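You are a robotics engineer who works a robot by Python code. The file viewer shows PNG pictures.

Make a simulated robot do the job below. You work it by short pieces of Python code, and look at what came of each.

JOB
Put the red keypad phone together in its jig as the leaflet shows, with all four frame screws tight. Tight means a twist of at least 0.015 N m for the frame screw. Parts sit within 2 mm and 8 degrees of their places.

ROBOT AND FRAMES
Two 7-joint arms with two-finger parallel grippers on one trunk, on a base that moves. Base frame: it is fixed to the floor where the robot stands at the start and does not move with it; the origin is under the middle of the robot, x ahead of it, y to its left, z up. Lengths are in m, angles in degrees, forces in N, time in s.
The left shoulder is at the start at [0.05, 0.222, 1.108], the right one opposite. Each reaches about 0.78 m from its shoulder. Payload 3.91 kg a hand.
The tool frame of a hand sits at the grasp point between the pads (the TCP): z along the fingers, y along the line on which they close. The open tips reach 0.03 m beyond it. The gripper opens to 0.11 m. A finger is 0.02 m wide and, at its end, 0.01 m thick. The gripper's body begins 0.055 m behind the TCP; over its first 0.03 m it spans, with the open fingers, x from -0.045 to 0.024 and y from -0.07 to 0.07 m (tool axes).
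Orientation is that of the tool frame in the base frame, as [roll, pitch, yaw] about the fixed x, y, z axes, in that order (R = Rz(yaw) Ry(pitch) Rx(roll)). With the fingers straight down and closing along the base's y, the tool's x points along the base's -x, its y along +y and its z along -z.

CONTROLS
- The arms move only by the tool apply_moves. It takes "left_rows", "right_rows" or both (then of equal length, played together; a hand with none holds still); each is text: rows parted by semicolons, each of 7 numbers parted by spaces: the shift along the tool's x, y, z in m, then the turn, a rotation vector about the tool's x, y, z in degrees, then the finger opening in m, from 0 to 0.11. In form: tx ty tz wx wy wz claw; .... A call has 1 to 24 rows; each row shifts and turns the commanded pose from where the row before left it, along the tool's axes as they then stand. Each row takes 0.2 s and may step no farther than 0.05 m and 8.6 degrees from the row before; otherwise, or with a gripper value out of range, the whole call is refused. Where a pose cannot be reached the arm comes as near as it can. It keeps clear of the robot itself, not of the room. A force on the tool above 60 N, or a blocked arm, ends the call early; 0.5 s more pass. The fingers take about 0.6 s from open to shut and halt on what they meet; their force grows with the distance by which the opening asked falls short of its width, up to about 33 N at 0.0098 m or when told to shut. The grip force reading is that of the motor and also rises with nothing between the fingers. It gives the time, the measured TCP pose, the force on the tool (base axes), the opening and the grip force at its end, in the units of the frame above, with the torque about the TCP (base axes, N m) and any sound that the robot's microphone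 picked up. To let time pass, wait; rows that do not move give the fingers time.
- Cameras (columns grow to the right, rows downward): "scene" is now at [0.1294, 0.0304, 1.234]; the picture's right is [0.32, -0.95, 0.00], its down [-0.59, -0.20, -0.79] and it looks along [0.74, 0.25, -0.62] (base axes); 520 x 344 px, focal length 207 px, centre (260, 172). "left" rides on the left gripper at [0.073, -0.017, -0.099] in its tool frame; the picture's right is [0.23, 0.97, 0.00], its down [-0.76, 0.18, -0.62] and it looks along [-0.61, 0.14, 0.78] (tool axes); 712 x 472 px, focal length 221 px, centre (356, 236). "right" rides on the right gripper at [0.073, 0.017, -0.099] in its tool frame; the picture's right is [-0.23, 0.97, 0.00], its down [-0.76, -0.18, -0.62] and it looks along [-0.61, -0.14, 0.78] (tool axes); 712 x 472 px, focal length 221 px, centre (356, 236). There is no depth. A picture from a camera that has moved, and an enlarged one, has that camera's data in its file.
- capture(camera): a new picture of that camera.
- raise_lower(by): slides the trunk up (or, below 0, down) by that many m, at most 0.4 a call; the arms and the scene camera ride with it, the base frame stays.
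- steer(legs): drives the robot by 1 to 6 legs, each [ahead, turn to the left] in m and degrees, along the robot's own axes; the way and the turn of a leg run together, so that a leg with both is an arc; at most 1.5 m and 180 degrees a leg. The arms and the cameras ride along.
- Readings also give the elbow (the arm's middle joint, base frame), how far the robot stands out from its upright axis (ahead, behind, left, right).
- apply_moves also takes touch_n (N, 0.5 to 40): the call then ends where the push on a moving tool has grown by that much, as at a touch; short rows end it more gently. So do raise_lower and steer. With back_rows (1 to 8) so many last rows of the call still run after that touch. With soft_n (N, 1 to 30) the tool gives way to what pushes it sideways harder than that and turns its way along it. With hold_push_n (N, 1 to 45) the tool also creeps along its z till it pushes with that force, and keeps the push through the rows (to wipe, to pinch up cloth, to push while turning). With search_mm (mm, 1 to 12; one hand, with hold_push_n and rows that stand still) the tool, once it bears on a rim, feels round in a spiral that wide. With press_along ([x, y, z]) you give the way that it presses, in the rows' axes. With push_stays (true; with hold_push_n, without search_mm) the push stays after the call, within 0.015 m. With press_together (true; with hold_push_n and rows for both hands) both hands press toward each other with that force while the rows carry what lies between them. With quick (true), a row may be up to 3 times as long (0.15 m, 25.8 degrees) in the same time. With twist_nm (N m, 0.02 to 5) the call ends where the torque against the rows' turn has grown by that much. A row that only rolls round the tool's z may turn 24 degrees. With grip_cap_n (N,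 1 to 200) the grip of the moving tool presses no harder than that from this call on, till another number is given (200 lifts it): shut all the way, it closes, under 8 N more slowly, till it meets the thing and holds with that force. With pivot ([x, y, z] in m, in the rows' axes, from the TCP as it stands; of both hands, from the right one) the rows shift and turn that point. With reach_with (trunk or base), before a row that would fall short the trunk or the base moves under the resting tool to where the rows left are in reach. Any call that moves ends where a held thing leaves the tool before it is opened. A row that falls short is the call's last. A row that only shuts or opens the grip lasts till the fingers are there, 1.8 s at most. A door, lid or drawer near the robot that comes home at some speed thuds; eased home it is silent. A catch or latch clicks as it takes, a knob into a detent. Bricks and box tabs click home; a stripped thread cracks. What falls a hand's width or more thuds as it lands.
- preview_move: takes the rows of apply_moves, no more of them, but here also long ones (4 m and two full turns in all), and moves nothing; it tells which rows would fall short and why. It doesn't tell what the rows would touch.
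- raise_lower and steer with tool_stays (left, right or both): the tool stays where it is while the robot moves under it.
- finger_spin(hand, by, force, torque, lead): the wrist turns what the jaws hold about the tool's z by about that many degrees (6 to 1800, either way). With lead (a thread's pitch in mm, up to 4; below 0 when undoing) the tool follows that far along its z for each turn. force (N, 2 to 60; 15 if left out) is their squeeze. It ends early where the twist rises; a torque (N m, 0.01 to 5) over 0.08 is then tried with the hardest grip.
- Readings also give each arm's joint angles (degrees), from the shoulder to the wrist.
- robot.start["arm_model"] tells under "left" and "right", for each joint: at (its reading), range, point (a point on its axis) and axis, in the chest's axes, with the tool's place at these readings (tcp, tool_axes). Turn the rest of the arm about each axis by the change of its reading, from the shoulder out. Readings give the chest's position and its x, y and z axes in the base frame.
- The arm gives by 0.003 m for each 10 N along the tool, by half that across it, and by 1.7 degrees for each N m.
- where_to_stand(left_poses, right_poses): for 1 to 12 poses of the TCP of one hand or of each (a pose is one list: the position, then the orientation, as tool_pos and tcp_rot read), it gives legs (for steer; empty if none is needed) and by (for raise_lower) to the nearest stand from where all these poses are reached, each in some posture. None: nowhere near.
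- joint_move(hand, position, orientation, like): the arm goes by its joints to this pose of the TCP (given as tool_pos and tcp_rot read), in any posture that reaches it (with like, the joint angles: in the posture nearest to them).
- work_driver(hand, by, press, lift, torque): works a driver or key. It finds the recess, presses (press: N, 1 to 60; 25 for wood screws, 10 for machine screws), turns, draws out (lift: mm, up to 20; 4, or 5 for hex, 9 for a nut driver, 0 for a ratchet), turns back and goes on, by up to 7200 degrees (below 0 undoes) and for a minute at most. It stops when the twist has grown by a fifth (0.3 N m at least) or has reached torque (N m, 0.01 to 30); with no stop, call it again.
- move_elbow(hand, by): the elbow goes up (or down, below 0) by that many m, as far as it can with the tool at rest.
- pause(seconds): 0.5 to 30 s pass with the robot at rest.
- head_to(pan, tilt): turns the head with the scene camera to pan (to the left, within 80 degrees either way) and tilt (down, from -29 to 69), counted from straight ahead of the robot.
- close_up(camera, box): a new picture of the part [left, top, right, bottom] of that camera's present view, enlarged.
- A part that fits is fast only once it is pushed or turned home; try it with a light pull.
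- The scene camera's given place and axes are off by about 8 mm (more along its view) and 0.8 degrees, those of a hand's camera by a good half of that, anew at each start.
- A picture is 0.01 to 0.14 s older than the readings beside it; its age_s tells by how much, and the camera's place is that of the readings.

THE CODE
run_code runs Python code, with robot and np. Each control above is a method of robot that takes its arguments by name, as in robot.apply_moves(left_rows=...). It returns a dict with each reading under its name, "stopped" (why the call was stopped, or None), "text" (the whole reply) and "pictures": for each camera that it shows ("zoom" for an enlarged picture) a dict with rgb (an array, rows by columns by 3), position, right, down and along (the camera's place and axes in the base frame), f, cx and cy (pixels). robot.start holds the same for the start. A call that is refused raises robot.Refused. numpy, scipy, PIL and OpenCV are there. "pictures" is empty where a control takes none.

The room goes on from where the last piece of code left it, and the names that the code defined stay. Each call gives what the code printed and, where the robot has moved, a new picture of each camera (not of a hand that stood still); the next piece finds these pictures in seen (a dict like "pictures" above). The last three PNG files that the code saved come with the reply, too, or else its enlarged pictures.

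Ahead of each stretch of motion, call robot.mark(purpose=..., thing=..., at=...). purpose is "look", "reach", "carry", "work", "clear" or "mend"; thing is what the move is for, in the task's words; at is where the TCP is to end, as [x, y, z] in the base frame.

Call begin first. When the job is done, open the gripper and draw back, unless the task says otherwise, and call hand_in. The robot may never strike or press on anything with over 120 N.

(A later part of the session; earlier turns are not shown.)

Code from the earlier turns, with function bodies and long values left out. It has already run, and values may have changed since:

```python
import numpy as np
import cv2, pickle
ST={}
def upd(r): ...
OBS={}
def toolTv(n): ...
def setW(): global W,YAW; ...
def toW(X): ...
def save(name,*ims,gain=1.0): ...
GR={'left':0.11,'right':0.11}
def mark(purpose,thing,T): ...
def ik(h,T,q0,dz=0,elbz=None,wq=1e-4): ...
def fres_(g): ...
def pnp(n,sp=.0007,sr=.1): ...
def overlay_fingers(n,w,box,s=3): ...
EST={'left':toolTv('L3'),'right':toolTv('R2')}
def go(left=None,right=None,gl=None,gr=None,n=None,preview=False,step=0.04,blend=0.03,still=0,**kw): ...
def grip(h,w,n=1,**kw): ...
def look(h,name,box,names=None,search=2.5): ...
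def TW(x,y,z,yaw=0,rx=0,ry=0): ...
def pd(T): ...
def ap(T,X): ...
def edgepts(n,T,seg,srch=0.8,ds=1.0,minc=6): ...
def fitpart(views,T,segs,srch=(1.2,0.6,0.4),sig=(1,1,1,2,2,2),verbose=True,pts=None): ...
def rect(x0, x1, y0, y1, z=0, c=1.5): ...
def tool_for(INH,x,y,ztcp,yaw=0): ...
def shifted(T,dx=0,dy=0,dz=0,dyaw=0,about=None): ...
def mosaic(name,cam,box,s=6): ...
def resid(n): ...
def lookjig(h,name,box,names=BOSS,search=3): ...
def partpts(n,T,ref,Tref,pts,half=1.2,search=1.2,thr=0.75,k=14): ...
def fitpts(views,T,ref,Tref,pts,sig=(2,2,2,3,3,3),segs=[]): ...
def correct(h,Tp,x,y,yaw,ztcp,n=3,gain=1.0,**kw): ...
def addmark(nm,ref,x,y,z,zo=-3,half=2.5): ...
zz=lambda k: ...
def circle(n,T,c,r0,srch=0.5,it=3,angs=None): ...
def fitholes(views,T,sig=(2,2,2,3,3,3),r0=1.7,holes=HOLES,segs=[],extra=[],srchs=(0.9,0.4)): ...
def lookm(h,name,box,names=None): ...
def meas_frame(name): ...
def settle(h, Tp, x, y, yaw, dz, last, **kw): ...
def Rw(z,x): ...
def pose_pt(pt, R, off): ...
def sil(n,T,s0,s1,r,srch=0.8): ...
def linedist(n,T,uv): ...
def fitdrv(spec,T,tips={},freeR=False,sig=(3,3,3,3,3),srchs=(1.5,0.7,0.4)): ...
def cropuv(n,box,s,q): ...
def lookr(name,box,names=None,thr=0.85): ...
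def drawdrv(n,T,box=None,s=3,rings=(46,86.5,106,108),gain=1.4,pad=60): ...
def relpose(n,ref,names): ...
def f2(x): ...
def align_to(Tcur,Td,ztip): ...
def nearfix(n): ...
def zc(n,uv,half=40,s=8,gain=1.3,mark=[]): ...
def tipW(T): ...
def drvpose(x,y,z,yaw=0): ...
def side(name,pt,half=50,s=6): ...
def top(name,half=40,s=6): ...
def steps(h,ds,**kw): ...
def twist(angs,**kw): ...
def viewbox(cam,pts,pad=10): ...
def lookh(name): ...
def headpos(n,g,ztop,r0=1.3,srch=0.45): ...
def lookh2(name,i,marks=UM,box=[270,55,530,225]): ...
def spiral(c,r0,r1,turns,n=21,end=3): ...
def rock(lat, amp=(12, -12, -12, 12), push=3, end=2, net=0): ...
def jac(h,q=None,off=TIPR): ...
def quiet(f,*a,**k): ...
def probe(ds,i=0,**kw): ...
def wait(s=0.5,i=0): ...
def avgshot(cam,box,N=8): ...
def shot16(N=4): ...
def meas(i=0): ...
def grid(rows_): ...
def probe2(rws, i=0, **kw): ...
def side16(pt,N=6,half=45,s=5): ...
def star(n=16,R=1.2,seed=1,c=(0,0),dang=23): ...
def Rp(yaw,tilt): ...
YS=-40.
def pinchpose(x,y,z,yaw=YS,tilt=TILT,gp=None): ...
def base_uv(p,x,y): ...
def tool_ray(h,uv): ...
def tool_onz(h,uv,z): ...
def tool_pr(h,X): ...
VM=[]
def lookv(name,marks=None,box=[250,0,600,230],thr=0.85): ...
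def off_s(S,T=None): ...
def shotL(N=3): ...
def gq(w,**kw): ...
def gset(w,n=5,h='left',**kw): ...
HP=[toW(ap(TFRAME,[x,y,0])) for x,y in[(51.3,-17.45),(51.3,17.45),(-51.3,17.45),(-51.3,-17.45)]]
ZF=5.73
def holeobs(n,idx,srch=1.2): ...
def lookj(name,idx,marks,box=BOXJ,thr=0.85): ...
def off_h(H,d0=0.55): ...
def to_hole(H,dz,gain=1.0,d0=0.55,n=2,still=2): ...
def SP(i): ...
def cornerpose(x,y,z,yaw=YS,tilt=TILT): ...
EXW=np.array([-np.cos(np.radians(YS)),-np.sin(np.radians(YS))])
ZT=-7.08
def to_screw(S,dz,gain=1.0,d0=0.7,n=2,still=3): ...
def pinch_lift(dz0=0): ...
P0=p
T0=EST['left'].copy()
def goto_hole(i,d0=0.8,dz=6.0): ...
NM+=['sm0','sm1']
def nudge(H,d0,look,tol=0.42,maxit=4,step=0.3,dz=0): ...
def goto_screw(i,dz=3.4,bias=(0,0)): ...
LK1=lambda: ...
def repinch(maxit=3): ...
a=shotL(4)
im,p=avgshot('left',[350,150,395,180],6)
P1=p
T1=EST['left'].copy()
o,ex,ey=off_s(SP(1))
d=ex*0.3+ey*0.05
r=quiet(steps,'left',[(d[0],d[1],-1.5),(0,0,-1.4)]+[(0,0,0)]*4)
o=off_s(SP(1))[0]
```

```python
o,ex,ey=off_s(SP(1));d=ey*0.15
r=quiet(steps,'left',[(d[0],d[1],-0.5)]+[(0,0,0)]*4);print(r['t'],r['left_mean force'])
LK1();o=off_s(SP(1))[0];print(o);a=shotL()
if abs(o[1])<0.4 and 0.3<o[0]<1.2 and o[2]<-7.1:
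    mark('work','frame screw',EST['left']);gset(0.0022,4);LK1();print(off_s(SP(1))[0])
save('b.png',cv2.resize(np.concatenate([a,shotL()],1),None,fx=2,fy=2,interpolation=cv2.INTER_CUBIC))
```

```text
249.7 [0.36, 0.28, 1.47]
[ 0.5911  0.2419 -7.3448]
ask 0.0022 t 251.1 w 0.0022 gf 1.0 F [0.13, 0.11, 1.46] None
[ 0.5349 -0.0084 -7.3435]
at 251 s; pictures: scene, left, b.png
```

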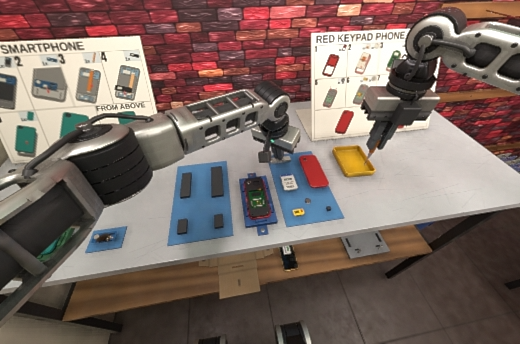

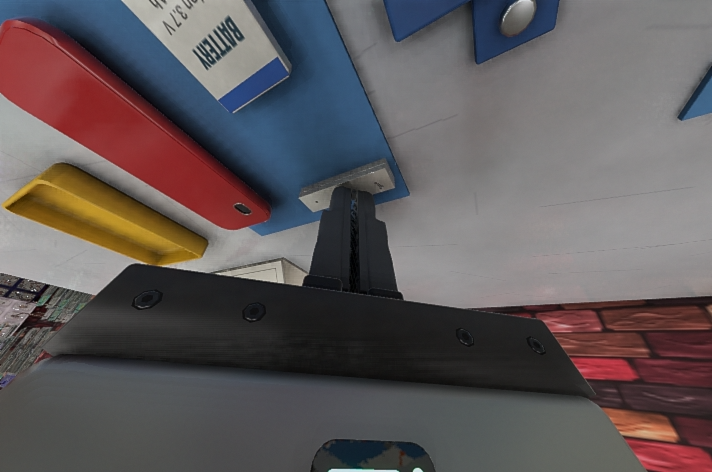

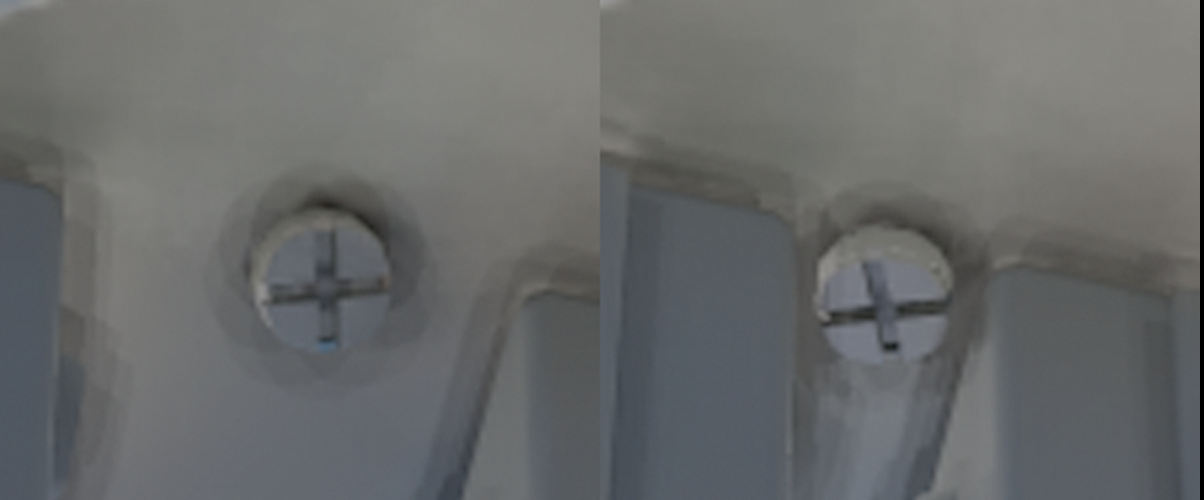

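```python
mark('carry','frame screw',cornerpose(HP[2][0],HP[2][1],ZF+0.5))
quiet(steps,'left',[(0,0,0.9),(0,0,1.3),(0,0,1.6),(0,0,2.2),(0,0,3),(0,0,1.5)]);print(ST['t'],ST['left_grip_width'],ST['left_grip_force'])
LK1();print(off_s(SP(1))[0])
a=shotL(4);save('b.png',cv2.resize(a[40:220,60:240],None,fx=3,fy=3,interpolation=cv2.INTER_CUBIC))
```

```text
252.5 0.0022 0.1
[0.5617 0.5874 2.18  ]
at 253 s; pictures: scene, left, b.png
```

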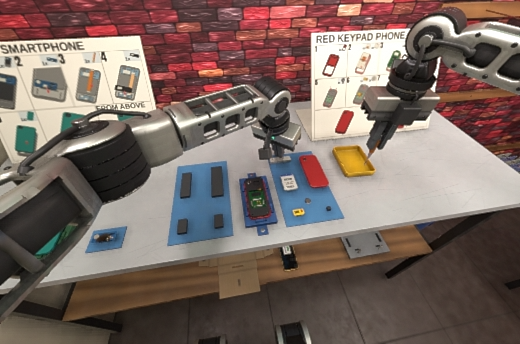

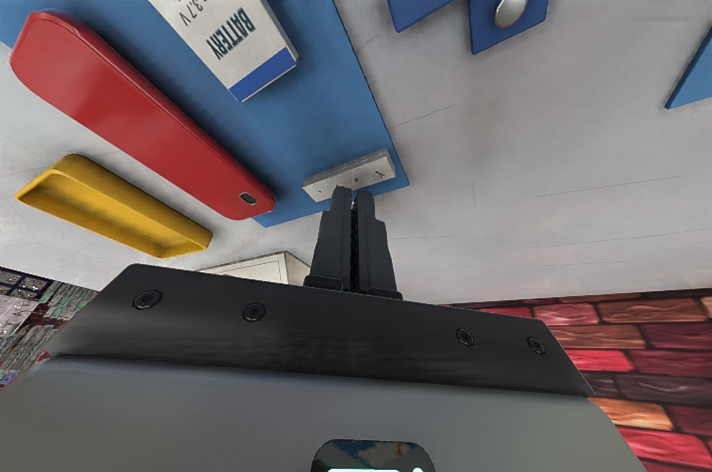

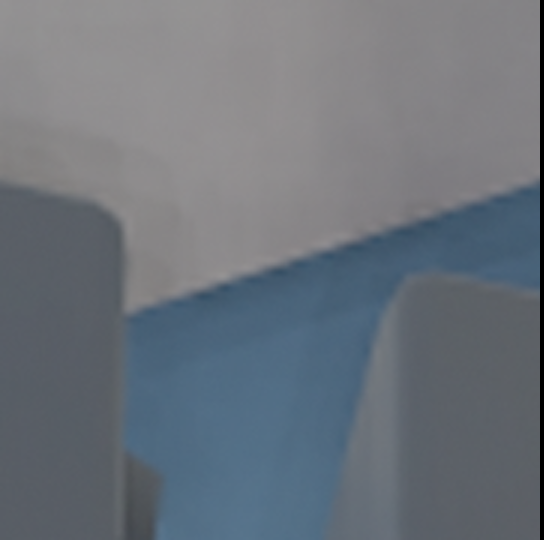

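```python
im,p=avgshot('left',[340,160,385,190],6);save('a.png',im.astype(np.uint8),gain=1.6)
```

```text
at 253 s; pictures: a.png
```

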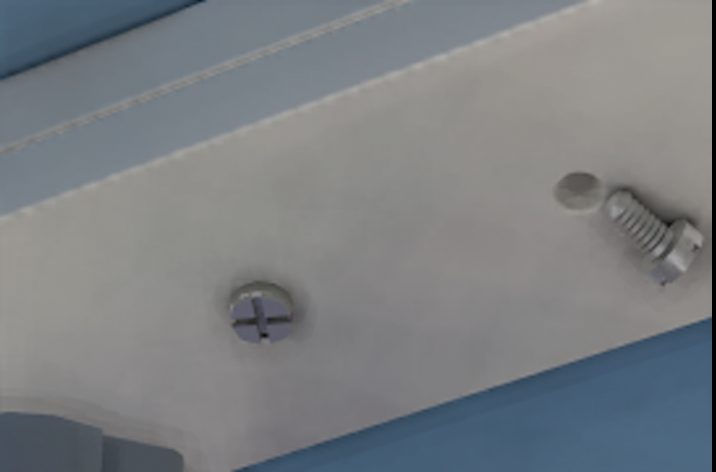

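```python
mark('mend','frame screw',cornerpose(*(SP(1)[:2]+0.6*EXW),ZT))
o,ex,ey=off_s(SP(1));d=ey*0.3+ex*0.1
GR['left']=0.0075
r=quiet(steps,'left',[(0,0,0),(d[0]/3,d[1]/3,-3),(d[0]/3,d[1]/3,-3),(d[0]/3,d[1]/3,-1.5)]+[(0,0,0)]*3);print(r['t'],r['left_mean force'],r['left_grip_width'])
LK1();o=off_s(SP(1))[0];print(o)
save('b.png',shotL())
```

```text
254.3 [0.3, -0.05, -0.07] 0.0081
[ 0.9133 -0.6747 -4.9453]
at 254 s; pictures: scene, left, b.png
```

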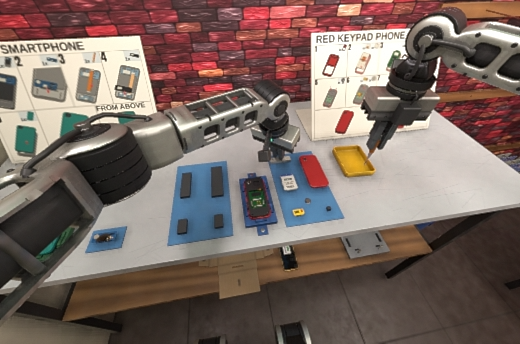

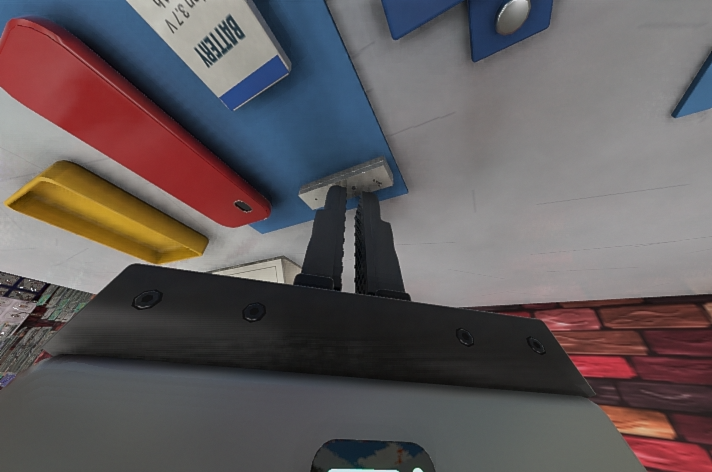

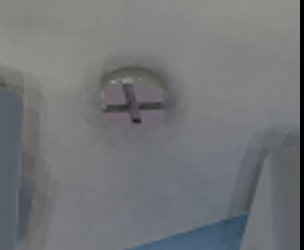

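```python
o,ex,ey=off_s(SP(1));d=-ey*0.45-ex*0.2
r=quiet(steps,'left',[(0,0,-1.5),(0,0,-1.3),(d[0],d[1],0)]+[(0,0,0)]*4);print(r['t'],r['left_mean force'])
LK1();o=off_s(SP(1))[0];print(o)
save('b.png',shotL())
```

```text
255.8 [-0.01, 0.07, -0.03]
[ 0.3332  0.2819 -7.2958]
at 256 s; pictures: scene, b.png
```

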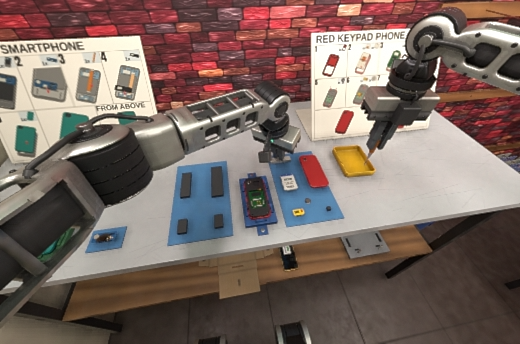

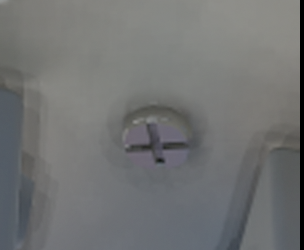

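```python
mark('work','frame screw',EST['left']);gset(0.0022,4);LK1();print(off_s(SP(1))[0])
a=shotL(4);save('b.png',cv2.resize(a[40:220,60:240],None,fx=3,fy=3,interpolation=cv2.INTER_CUBIC))
```

```text
ask 0.0022 t 257.2 w 0.0023 gf 1.9 F [-0.02, -0.06, -0.05] None
[ 0.3423  0.1968 -7.2583]
at 257 s; pictures: scene, left, b.png
```

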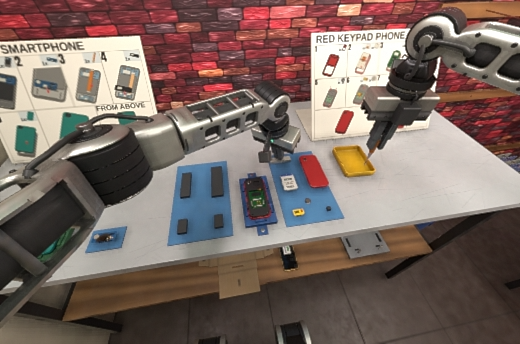

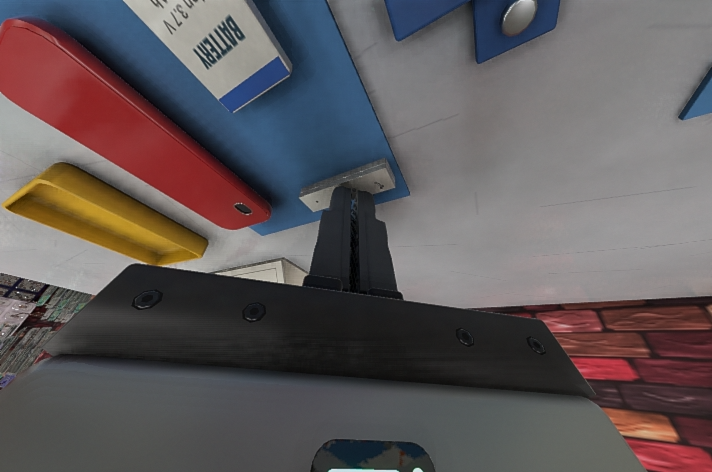

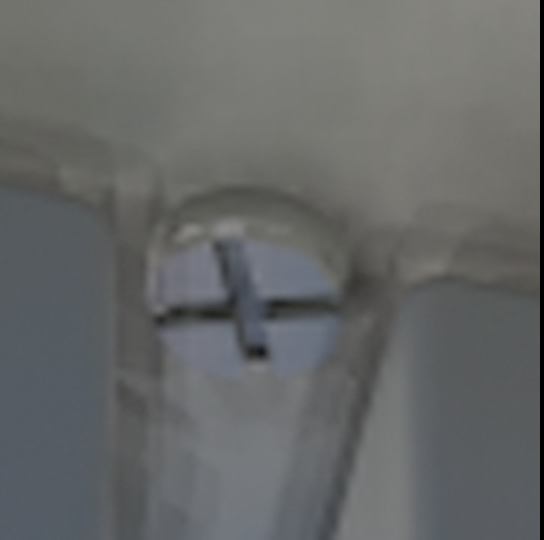

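```python
mark('carry','frame screw',cornerpose(HP[2][0],HP[2][1],ZF+0.5))
r=upd(robot.raise_lower(by=0.008));print(r['t'],r['stopped'],r['left_grip_width'],r['left_grip_force']);EST['right']=shifted(EST['right'],0,0,8)
LK1();print(off_s(SP(1))[0])
a=shotL(4);save('b.png',cv2.resize(a[40:220,60:240],None,fx=3,fy=3,interpolation=cv2.INTER_CUBIC))
```

```text
258.0 None 0.0023 2.1
[0.1833 0.0932 0.005 ]
at 258 s; pictures: scene, right, left, b.png
```

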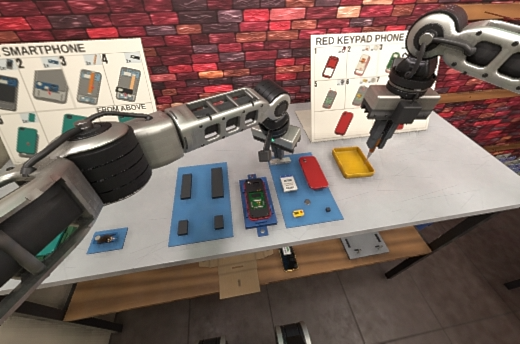

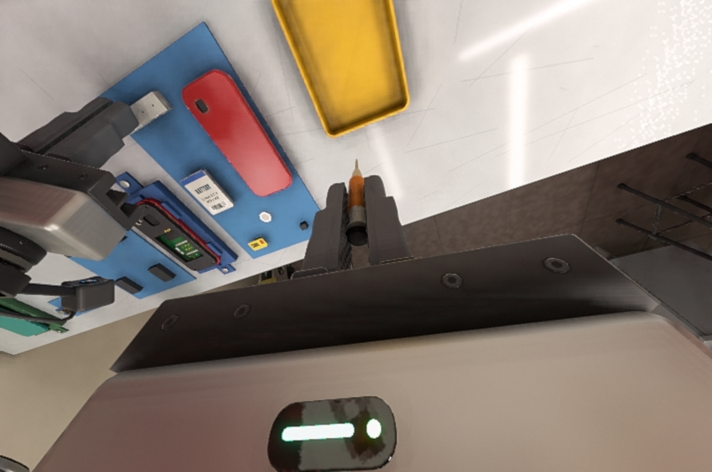

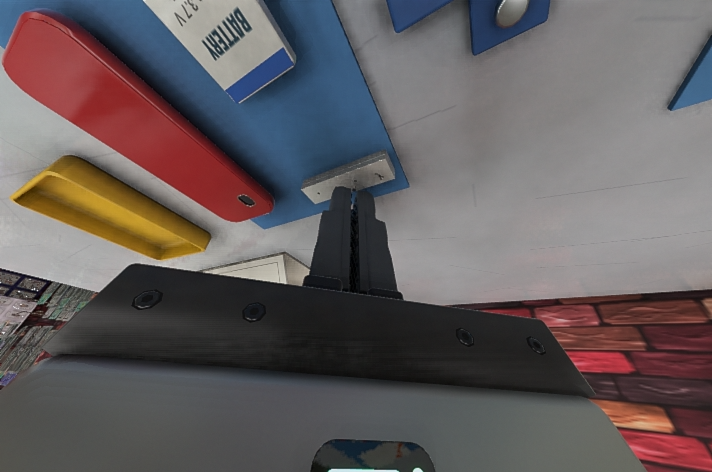

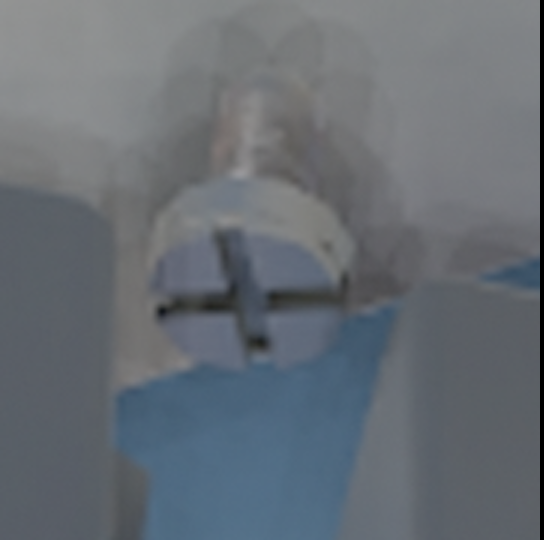

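```python
EYW=np.array([-np.sin(np.radians(YS)),np.cos(np.radians(YS))])
c=HP[2][:2]+0.5*EXW-1.2*EYW+0.2*EXW;T=cornerpose(c[0],c[1],ZF+6.6)
go(left=[shifted(EST['left'],-8,6,16),shifted(T,10,-5,7),shifted(T,1,-0.5,2),T],step=0.035,blend=0.012)
LK2=lambda nm='L98',idx=[2]:lookj(nm,idx,[m for m in NM if m!='n8'],box=[170,30,480,230])
LK2();print(off_h(HP[2],0.5)[0])
save('b.png',shotL())
```

```text
t 260.2 stopped: None
left [-50.44  19.14  45.25] [  0.28 -18.87 -40.23] F [-0.1, 0.2, -0.2] Tq [-0.02, 0.0, -0.01] w 0.0023 gf 1.7 q [77.7, 17.5, -92.0, 114.5, 60.6, -80.2, 59.8]
  > left joints allow a turn about the tool's z of: [250.0, -150.0]
L98 6 pts rms 3.61 corr [ 0.16 -1.48 -0.54] [0.1  0.03 0.  ] tool [-51.64  18.21  45.71] [  0.18 -18.84 -40.23]
['n2', 'n5', 'n9', 'sm0', 'sm1'] [(2, array([0.02, 0.02, 0.  ]), np.float64(1.85), np.float64(0.021))]
L98 6 pts rms 1.19 corr [ 0.32 -1.57 -0.74] [-0.02 -0.07  0.04] tool [-51.87  18.29  45.85] [  0.31 -18.94 -40.27]
corner [-51.41  18.11  14.29]
[ 0.1354 -0.479   8.0398]
at 260 s; pictures: scene, left, b.png
```

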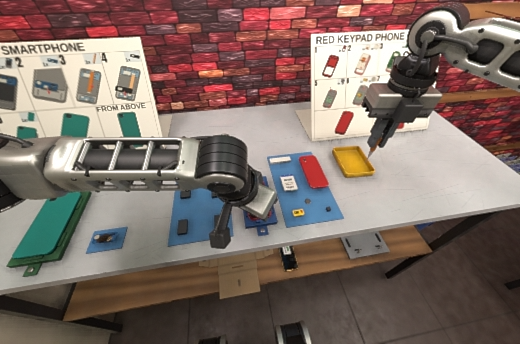

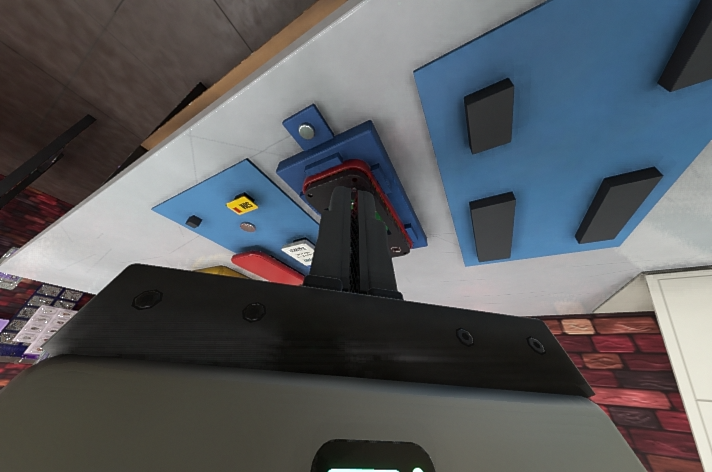

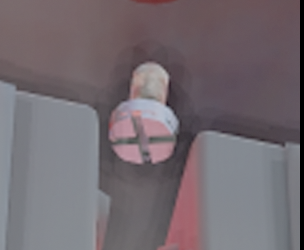

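```python
n='L98'
print(holeobs(n,[2,3],0.8))
for k in [k for k in OBS if k[0]==n and k[1] not in('H2','H3','sm0','sm1')]: OBS.pop(k)
pnp(n,sp=.004,sr=.04);print(holeobs(n,[2,3],0.4));pnp(n,sp=.004,sr=.04);EST['left']=toolTv(n);print(off_h(HP[2],0.5)[0])
QM=[]
for i,(x,y,z,hf) in enumerate([(-69.9,36.1,-7.7,2.5),(-69.9,-37,-7.7,2.5),(-65.4,12.4,-2.3,2.2),(-65.4,-13.2,-2.3,2.2),(-91.7,11.4,-15.6,2.5),(-91.7,-12.4,-15.6,2.5),(-47.4,31.7,-2.3,2.2),(-51.18,-17.57,ZF,2.5),(-82,-55,-17.1,3),(-82.3,64,-17.1,3),(-54,-82,-6,3)]):
    addmark('q%d'%i,n,x,y,z,zo=z,half=hf);QM.append('q%d'%i)
LK2=lambda nm='L99',idx=[3]:lookj(nm,idx,QM,box=[170,30,480,230])
save('b.png',shotL())
```

```text
[(2, array([0.02, 0.04, 0.  ]), np.float64(1.86), np.float64(0.025)), (3, array([ 0.04, -0.05,  0.  ]), np.float64(1.84), np.float64(0.015))]
L98 4 pts rms 0.32 corr [ 0.24 -1.57 -0.64] [ 0.01 -0.01 -0.  ] tool [-51.78  18.21  45.77] [  0.27 -18.88 -40.22]
[(2, array([-0.  ,  0.02,  0.  ]), np.float64(1.85), np.float64(0.023)), (3, array([ 0.02, -0.04,  0.  ]), np.float64(1.84), np.float64(0.015))]
L98 4 pts rms 0.32 corr [ 0.23 -1.57 -0.63] [ 0.01 -0.01 -0.  ] tool [-51.78  18.21  45.76] [  0.27 -18.88 -40.22]
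[ 0.0481 -0.456   7.9566]
at 260 s; pictures: b.png
```

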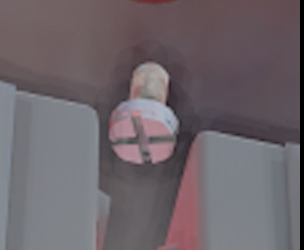

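```python
r=upd(robot.raise_lower(by=-0.0073));print(r['t'],r['stopped'],r['left_grip_width'],r['left_grip_force'],r['left_wrist_force']);EST['right']=shifted(EST['right'],0,0,-7.3)
LK2();print(off_h(HP[2],0.5)[0])
save('b.png',cv2.resize(shotL(),None,fx=2,fy=2,interpolation=cv2.INTER_CUBIC))
```

```text
261.0 None 0.0023 2.2 [-0.2, 0.3, 0.3]
L99 10 pts rms 0.62 corr [-0.21 -1.04 -1.21] [-0.03  0.01 -0.09] tool [-51.94  18.12  38.35] [  0.32 -18.85 -40.25]
['q0', 'q1', 'q2', 'q4', 'q5', 'q6', 'q7', 'q8', 'q9', 'q10'] [(3, array([ 0.06, -0.08,  0.  ]), np.float64(1.84), np.float64(0.014))]
L99 11 pts rms 0.58 corr [-0.23 -1.01 -1.14] [ 0.01  0.04 -0.09] tool [-51.89  18.12  38.29] [  0.28 -18.82 -40.25]
corner [-51.49  17.97   6.73]
[ 0.1099 -0.3211  0.4803]
at 261 s; pictures: scene, right, left, b.png
```

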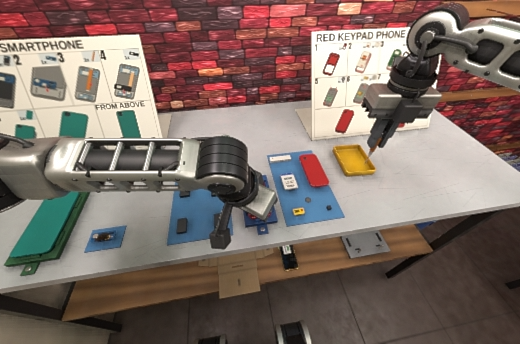

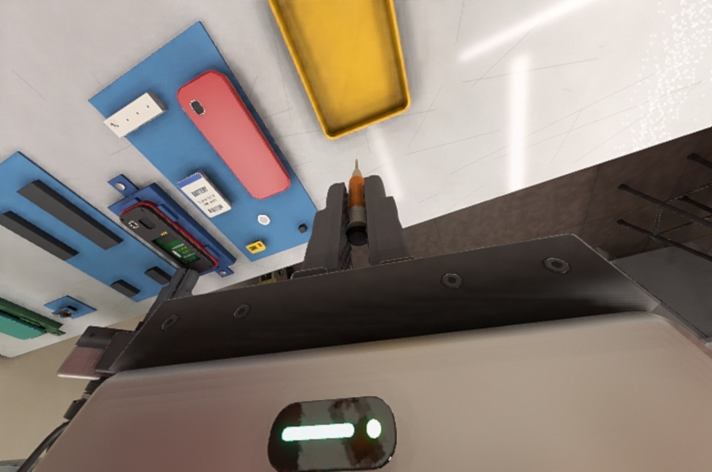

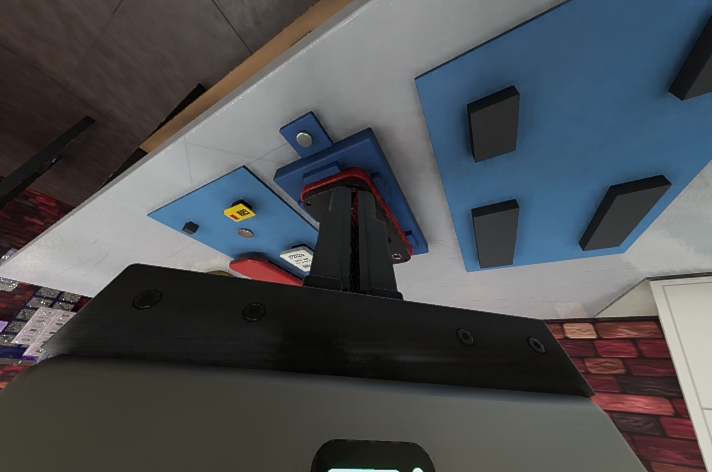

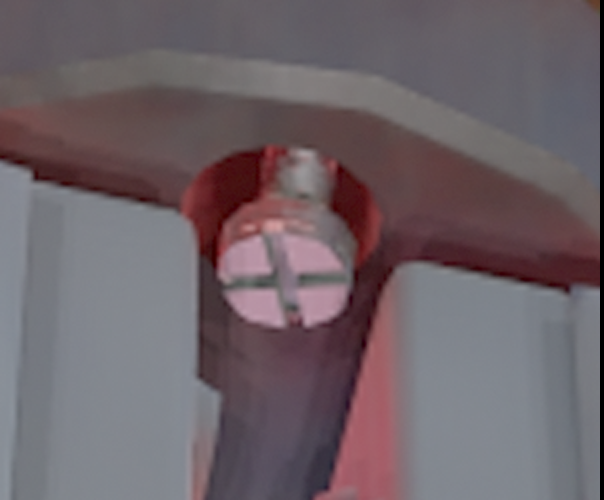

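```python
mark('clear','frame screw',EST['left'])
gset(0.0085,2)
save('b.png',cv2.resize(shotL(),None,fx=2,fy=2,interpolation=cv2.INTER_CUBIC))
def rayW(T,h,uv):
    o,d=tool_ray(h,uv);return toW(ap(T,o)),W[:3,:3].T@T[:3,:3]@d
def onzW(T,h,uv,z): o,d=rayW(T,h,uv);return o+d*(z-o[2])/d[2]
for T_,p_,hole,tip,head in((T0,P0,(376,277),(419,292),(477,345)),(T1,P1,(404,350),(447,366),(499,413))):
    hl=onzW(T_,'left',base_uv(p_,*hole),-7.6);a=onzW(T_,'left',base_uv(p_,*tip),-7.0);b=onzW(T_,'left',base_uv(p_,*head),-6.3)
    print(np.round(hl,2),np.round(a,2),np.round(b,2),np.degrees(np.arctan2(*(a-b)[1::-1])),np.linalg.norm(a-b))
```

```text
ask 0.0085 t 261.8 w 0.0084 gf 0.0 F [0.17, -0.27, 0.02] None
[124.43 -68.1   -7.6 ] [125.24 -66.75  -7.  ] [127.85 -65.4   -6.3 ] -152.60496101428268 3.02645427267776
[124.41 -68.26  -7.6 ] [125.32 -66.84  -7.  ] [127.71 -65.65  -6.3 ] -153.54586532232668 2.7625245597888255
at 262 s; pictures: scene, left, b.png
```

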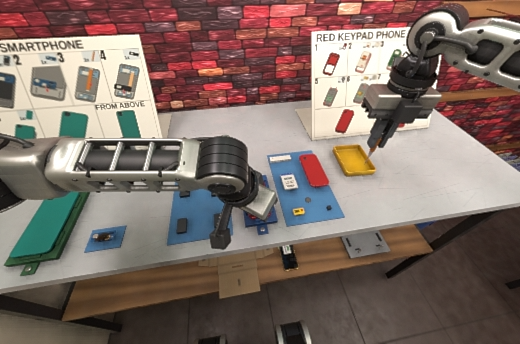

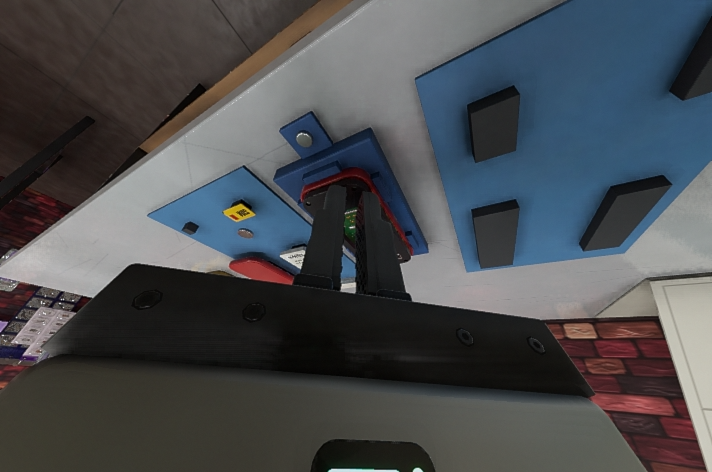

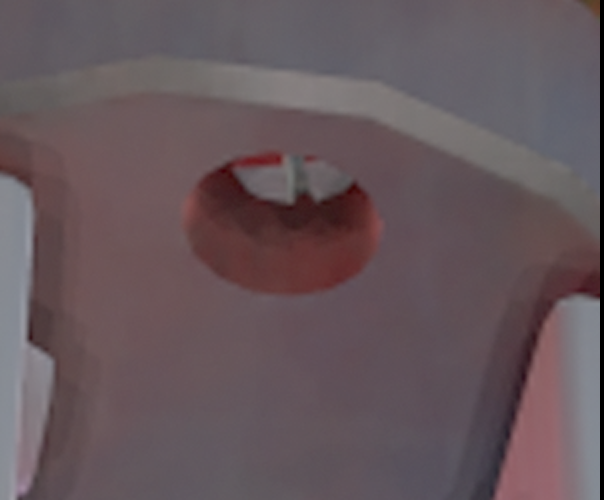

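```python
S0=np.array([127.9,-65.45,-6.3])
def exw(yaw): return np.array([-np.cos(np.radians(yaw)),-np.sin(np.radians(yaw))])
for yaw in (26,22,18):
  for tilt in (20,23,26,30):
    c=S0[:2]+0.8*exw(yaw)
    q,e,el=ik('left',cornerpose(*c,ZT,yaw,tilt),np.array([79,-10,-89,50,65,-80,80.]));print('pick',yaw,tilt,np.round(q,1),round(e,1))
for yaw in (20,10,0,-10):
    T=cornerpose(HP[1][0],HP[1][1],6.2,yaw,53)
    q,e,el=ik('left',T,np.array([70,10,-89,100,40,-80,80.]));print(yaw,np.round(q,1),round(e,1),np.round(toW(ap(T,[73,-17,-99]))),np.round(toW(ap(T,[100,-17,-110]))),np.round(toW(ap(T,[24,0,-55]))))
p=robot.close_up(camera='scene',box=[190,160,290,255])['pictures']['zoom']['rgb'];save('a.png',p)
p=robot.close_up(camera='right',box=[20,270,200,420])['pictures']['zoom']['rgb'];save('b.png',p,gain=1.5)
```

```text
pick 26 20 [ 78.9 -23.  -90.   33.6  60.5 -81.8  86.9] 2.6
pick 26 23 [ 78.2 -23.  -90.   35.6  56.7 -82.6  89.2] 1.8
pick 26 26 [ 77.4 -23.  -90.   37.5  52.8 -83.5  91.4] 1.3
pick 26 30 [ 76.1 -23.  -90.   39.9  47.4 -84.8  94. ] 1.2
pick 22 20 [ 79.4 -22.7 -91.4  34.1  62.3 -80.7  83.6] 0.0
pick 22 23 [ 79.2 -21.9 -92.5  37.4  59.5 -81.   86.8] 0.0
pick 22 26 [ 79.4 -21.5 -94.6  40.2  57.8 -81.1  89.9] 0.0
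pick 22 30 [ 79.3 -21.4 -96.7  43.2  54.8 -81.6  93.7] 0.0
pick 18 20 [ 79.4 -20.8 -91.5  37.3  62.3 -79.9  81.1] 0.0
pick 18 23 [ 79.5 -20.  -93.1  40.9  60.  -80.   84.5] 0.0
pick 18 26 [ 79.5 -19.5 -94.6  43.8  57.6 -80.1  87.7] 0.0
pick 18 30 [ 79.6 -19.1 -96.9  47.   54.7 -80.3  91.7] 0.0
20 [  76.1   -3.6 -104.2   92.8   29.8 -106.   119.5] 0.0 [-75. -47.  33.] [-99. -55.  18.] [-20.  -9.  46.]
10 [  70.6    2.9  -99.5   99.9   19.3 -102.8  108.4] 0.0 [-85. -24.  33.] [-109.  -28.   18.] [-24.   4.  46.]
0 [  74.2    7.7 -103.2  105.9   19.2  -94.3  105.8] 0.0 [-90.   0.  33.] [-115.    0.   18.] [-25.  17.  46.]
-10 [ 68.6  14.6 -98.  110.5  12.7 -87.   93.7] 0.0 [-90.  25.  33.] [-115.   30.   18.] [-24.  31.  46.]
at 262 s; pictures: a.png, b.png
```

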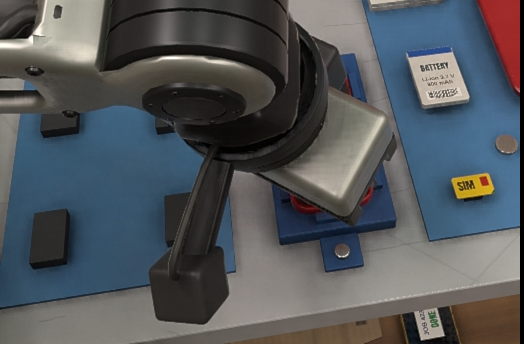

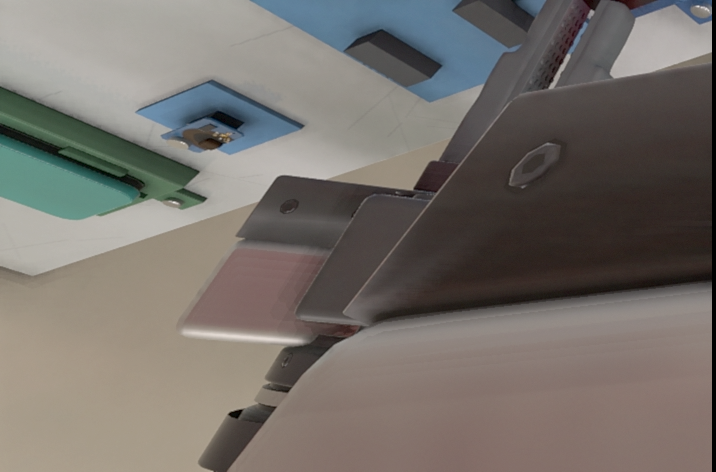

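```python
Y0,TI0=21.,20.
c=S0[:2]+1.3*exw(Y0);T=cornerpose(c[0],c[1],ZT+5,Y0,TI0)
mark('mend','fallen frame screw',shifted(T,0,0,-5))
wp=[shifted(EST['left'],2,-1,11),shifted(T,-16,6,18),shifted(T,-2,0,5),T]
r=go(left=wp,step=0.04,blend=0.012,preview=True)
if 'every row' in r['text']:
    go(left=wp,step=0.04,blend=0.012)
    VM0=[v for v in VM if v not in('v11','v10','v12')]+['g4','g5','g8','g9','g10','g11','ba0','ba1']
    lookv('L100',VM0,box=[200,0,560,230],thr=0.8);print(off_s(S0)[0],[k[1] for k in OBS if k[0]=='L100'])
    im,p=avgshot('left',[335,165,380,195],4);save('a.png',im.astype(np.uint8),gain=1.6);print(p['f'],p['cx'],p['cy'])
```

```text
14 rows: every row is in reach
t 265.0 stopped: None
left [126.44 -67.27  27.96] [ -0.19 -19.91  20.88] F [0.3, -0.8, -0.1] Tq [0.0, -0.02, 0.03] w 0.0084 gf 0.1 q [77.5, -22.1, -85.9, 35.1, 56.4, -82.1, 81.7]
  > left joints allow a turn about the tool's z of: [250.0, -90.0]
L100 7 pts rms 6.98 corr [ 0.41  0.96 -1.67] [-0.01  0.26  0.05] tool [125.21 -66.7   29.39] [ -0.16 -19.65  20.82]
L100 5 pts rms 0.58 corr [ 0.46  0.98 -1.67] [-0.01  0.1   0.02] tool [125.16 -66.7   29.37] [ -0.17 -19.8   20.85]
pinch [127.04 -66.08  -1.8 ] corners z [np.float64(-2.17), np.float64(-2.18)]
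[ 2.0622  0.2822 -2.1737] ['v1', 'v3', 'v5', 'g8', 'g11']
3483.5 332.4 1117.1
at 265 s; pictures: scene, left, a.png
```

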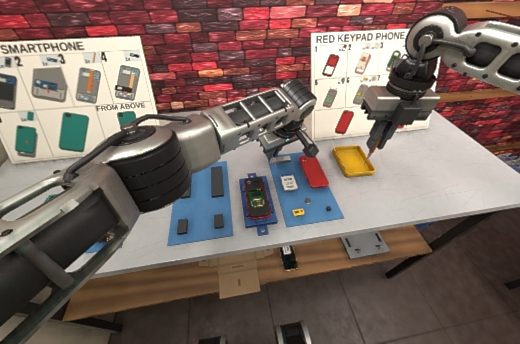

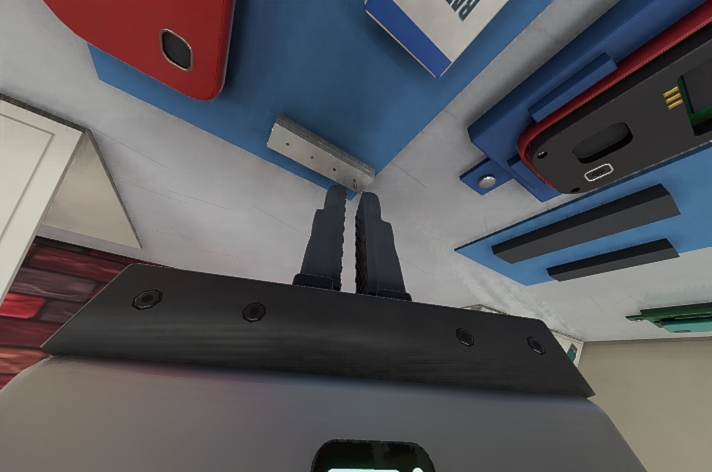

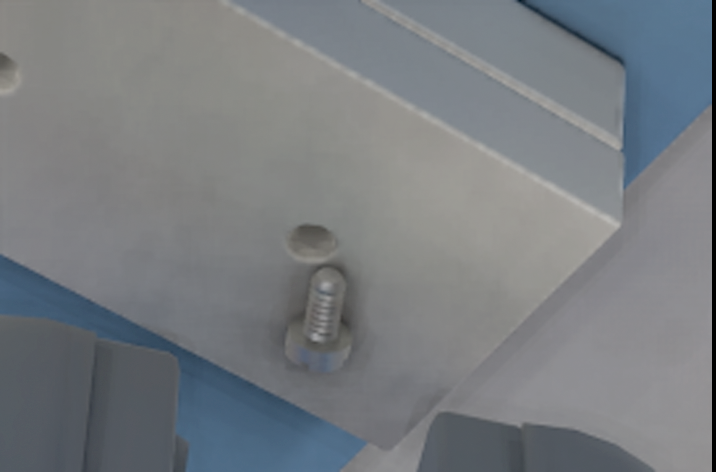

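```python
n='L100'
for i,xy in enumerate([(124.42,-68.15),(124.4,-81.9),(124.4,-95.8),(124.45,-109.8)]):
    c,ra,e=circle(n,W,(*xy,-7.6),0.93,0.5,4);print(np.round(c,2),round(ra,2),round(e,3))
print(onzW(EST['left'],'left',base_uv(p,312,243),-7.6),onzW(EST['left'],'left',base_uv(p,319,344),-6.3),onzW(EST['left'],'left',base_uv(p,329,280),-7.0))
ZM=[]
for i,(x,y,z,hf) in enumerate([(132.8,-119,-7.6,2.5),(116.7,-119,-7.6,2.5),(116.6,-58.9,-7.6,2.5),(124.4,-81.9,-7.6,1.6),(124.4,-95.8,-7.6,1.6),(124.45,-109.8,-7.6,1.6),(59,-73.6,-1.7,2.5),(91.1,11.5,-15.6,2.5),(91.1,-12.4,-15.6,2.5),(69,-37.5,-7.7,2.5),(105,-155,0,5)]):
    addmark('z%d'%i,n,x,y,z,zo=z,half=hf);ZM.append('z%d'%i)
LK3=lambda nm='L101':quiet(lookv,nm,ZM,box=[160,0,560,230])
S0=onzW(EST['left'],'left',base_uv(p,319,344),-6.3);print(off_s(S0)[0])
save('b.png',shotL())
```

```text
[124.58 -67.79  -7.6 ] 0.98 0.028
[124.58 -81.89  -7.6 ] 0.94 0.031
[124.62 -95.9   -7.6 ] 0.95 0.017
[ 124.63 -109.93   -7.6 ] 0.95 0.02
[124.6291 -67.8017  -7.6   ] [127.8582 -65.2639  -6.3   ] [125.3401 -66.4976  -7.    ]
[ 2.0894  0.471  -2.1737]
at 265 s; pictures: b.png
```

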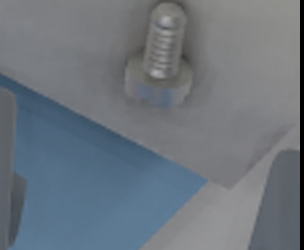

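```python
o,ex,ey=off_s(S0);d=-ex*1.2+ey*0.2
r=quiet(steps,'left',[(d[0]/3,d[1]/3,-1.8),(d[0]/3,d[1]/3,-1.8),(d[0]/3,d[1]/3,-1.4)]+[(0,0,0)]*3);print(r['t'],r['left_mean force'],r['left_joint angles'])
LK3();o=off_s(S0)[0];print(o)
save('b.png',cv2.resize(shotL(),None,fx=2,fy=2,interpolation=cv2.INTER_CUBIC))
```

```text
266.2 [0.08, -0.16, 0.1] [77.0, -22.2, -86.1, 34.4, 56.1, -81.4, 81.4]
[ 0.7136  0.1169 -6.9686]
at 266 s; pictures: scene, left, b.png
```

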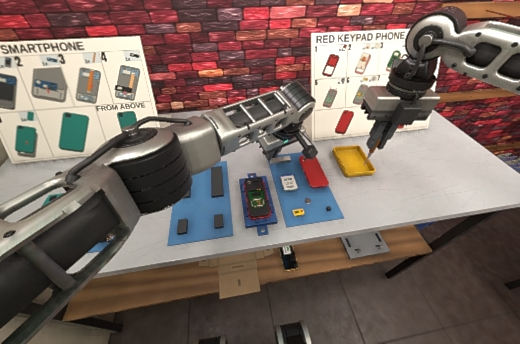

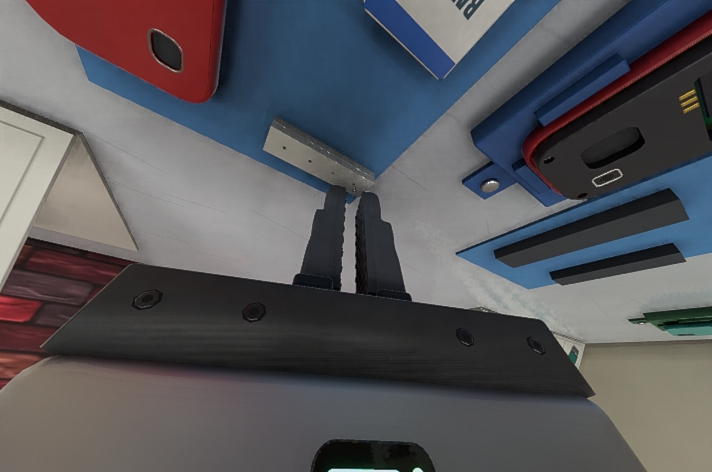

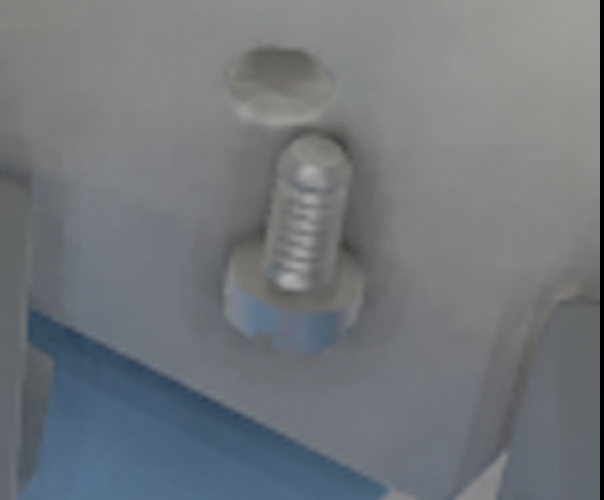

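```python
r=upd(robot.raise_lower(by=-0.0005));print(r['t'],r['stopped'],r['left_wrist_force']);EST['right']=shifted(EST['right'],0,0,-0.5)
LK3();o=off_s(S0)[0];print(o)
a=shotL()
if o[2]<-7.15 and abs(o[1])<0.5 and 0.2<o[0]<1.4:
    mark('work','fallen frame screw',EST['left']);gset(0.0022,4);LK3();print(off_s(S0)[0])
save('b.png',cv2.resize(np.concatenate([a,shotL()],1),None,fx=2,fy=2,interpolation=cv2.INTER_CUBIC))
```

```text
266.7 None [-0.3, -0.1, 1.4]
[ 0.8853  0.1615 -6.975 ]
at 267 s; pictures: scene, b.png
```

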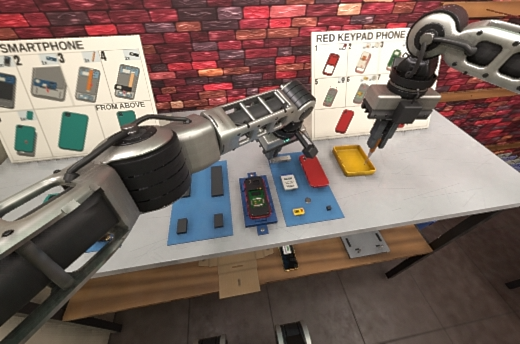

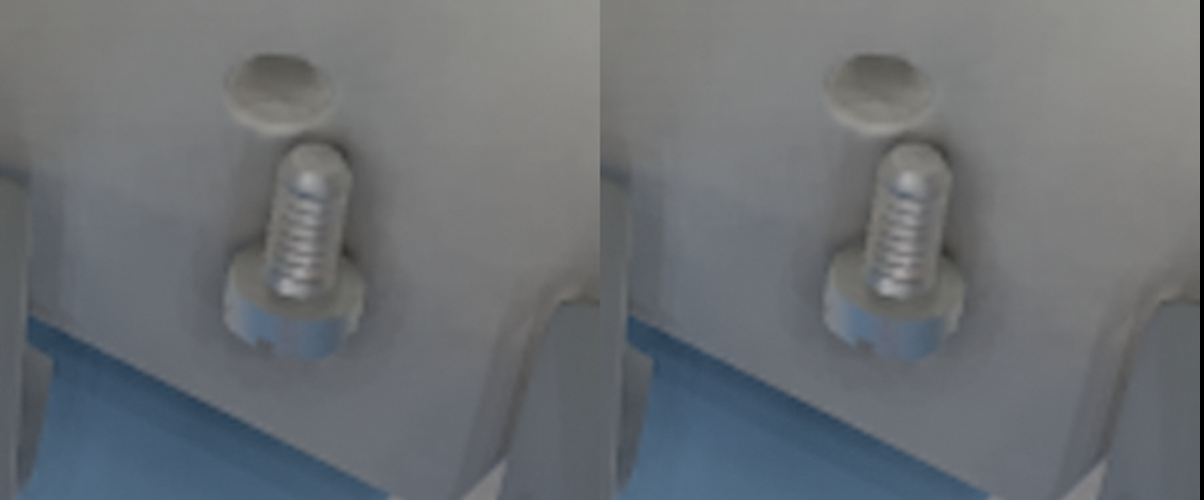

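```python
mark('work','fallen frame screw',EST['left']);gset(0.0022,4);LK3();print(off_s(S0)[0])
save('b.png',cv2.resize(shotL(),None,fx=2,fy=2,interpolation=cv2.INTER_CUBIC))
```

```text
ask 0.0022 t 268.1 w 0.002 gf 1.9 F [-0.38, -0.06, 2.42] None
[ 0.9905  0.3242 -7.016 ]
at 268 s; pictures: scene, left, b.png
```

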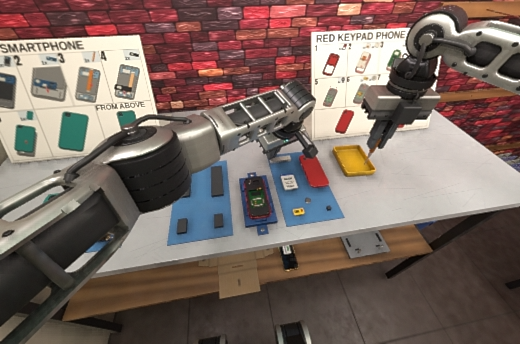

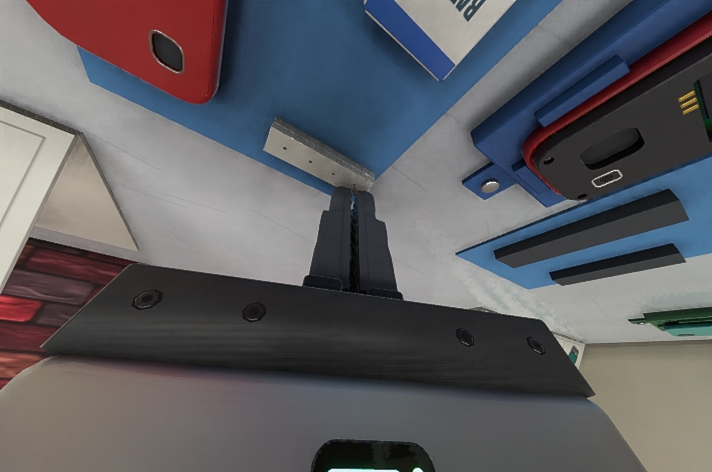

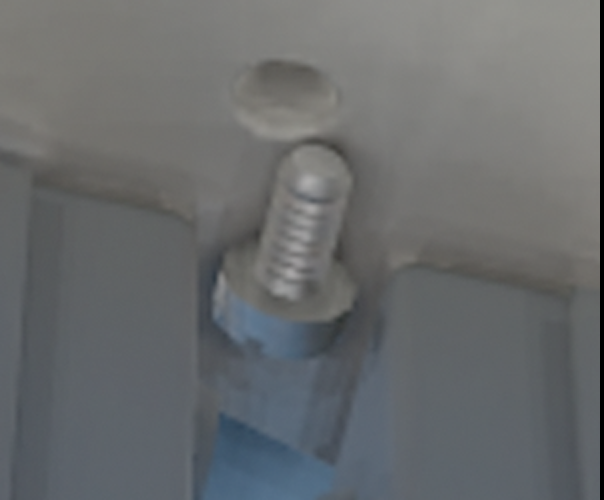

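```python
TPICK=EST['left'].copy()
mark('carry','fallen frame screw',cornerpose(HP[1][0],HP[1][1],ZF+0.5,0,53))
r=upd(robot.raise_lower(by=0.004));print(r['t'],r['stopped'],r['left_grip_width'],r['left_grip_force']);EST['right']=shifted(EST['right'],0,0,4)
LK3();print(off_s(S0)[0])
save('b.png',cv2.resize(shotL(),None,fx=2,fy=2,interpolation=cv2.INTER_CUBIC))
```

```text
268.7 None 0.002 2.2
[ 1.4411  0.4108 -3.9764]
at 269 s; pictures: scene, right, left, b.png
```

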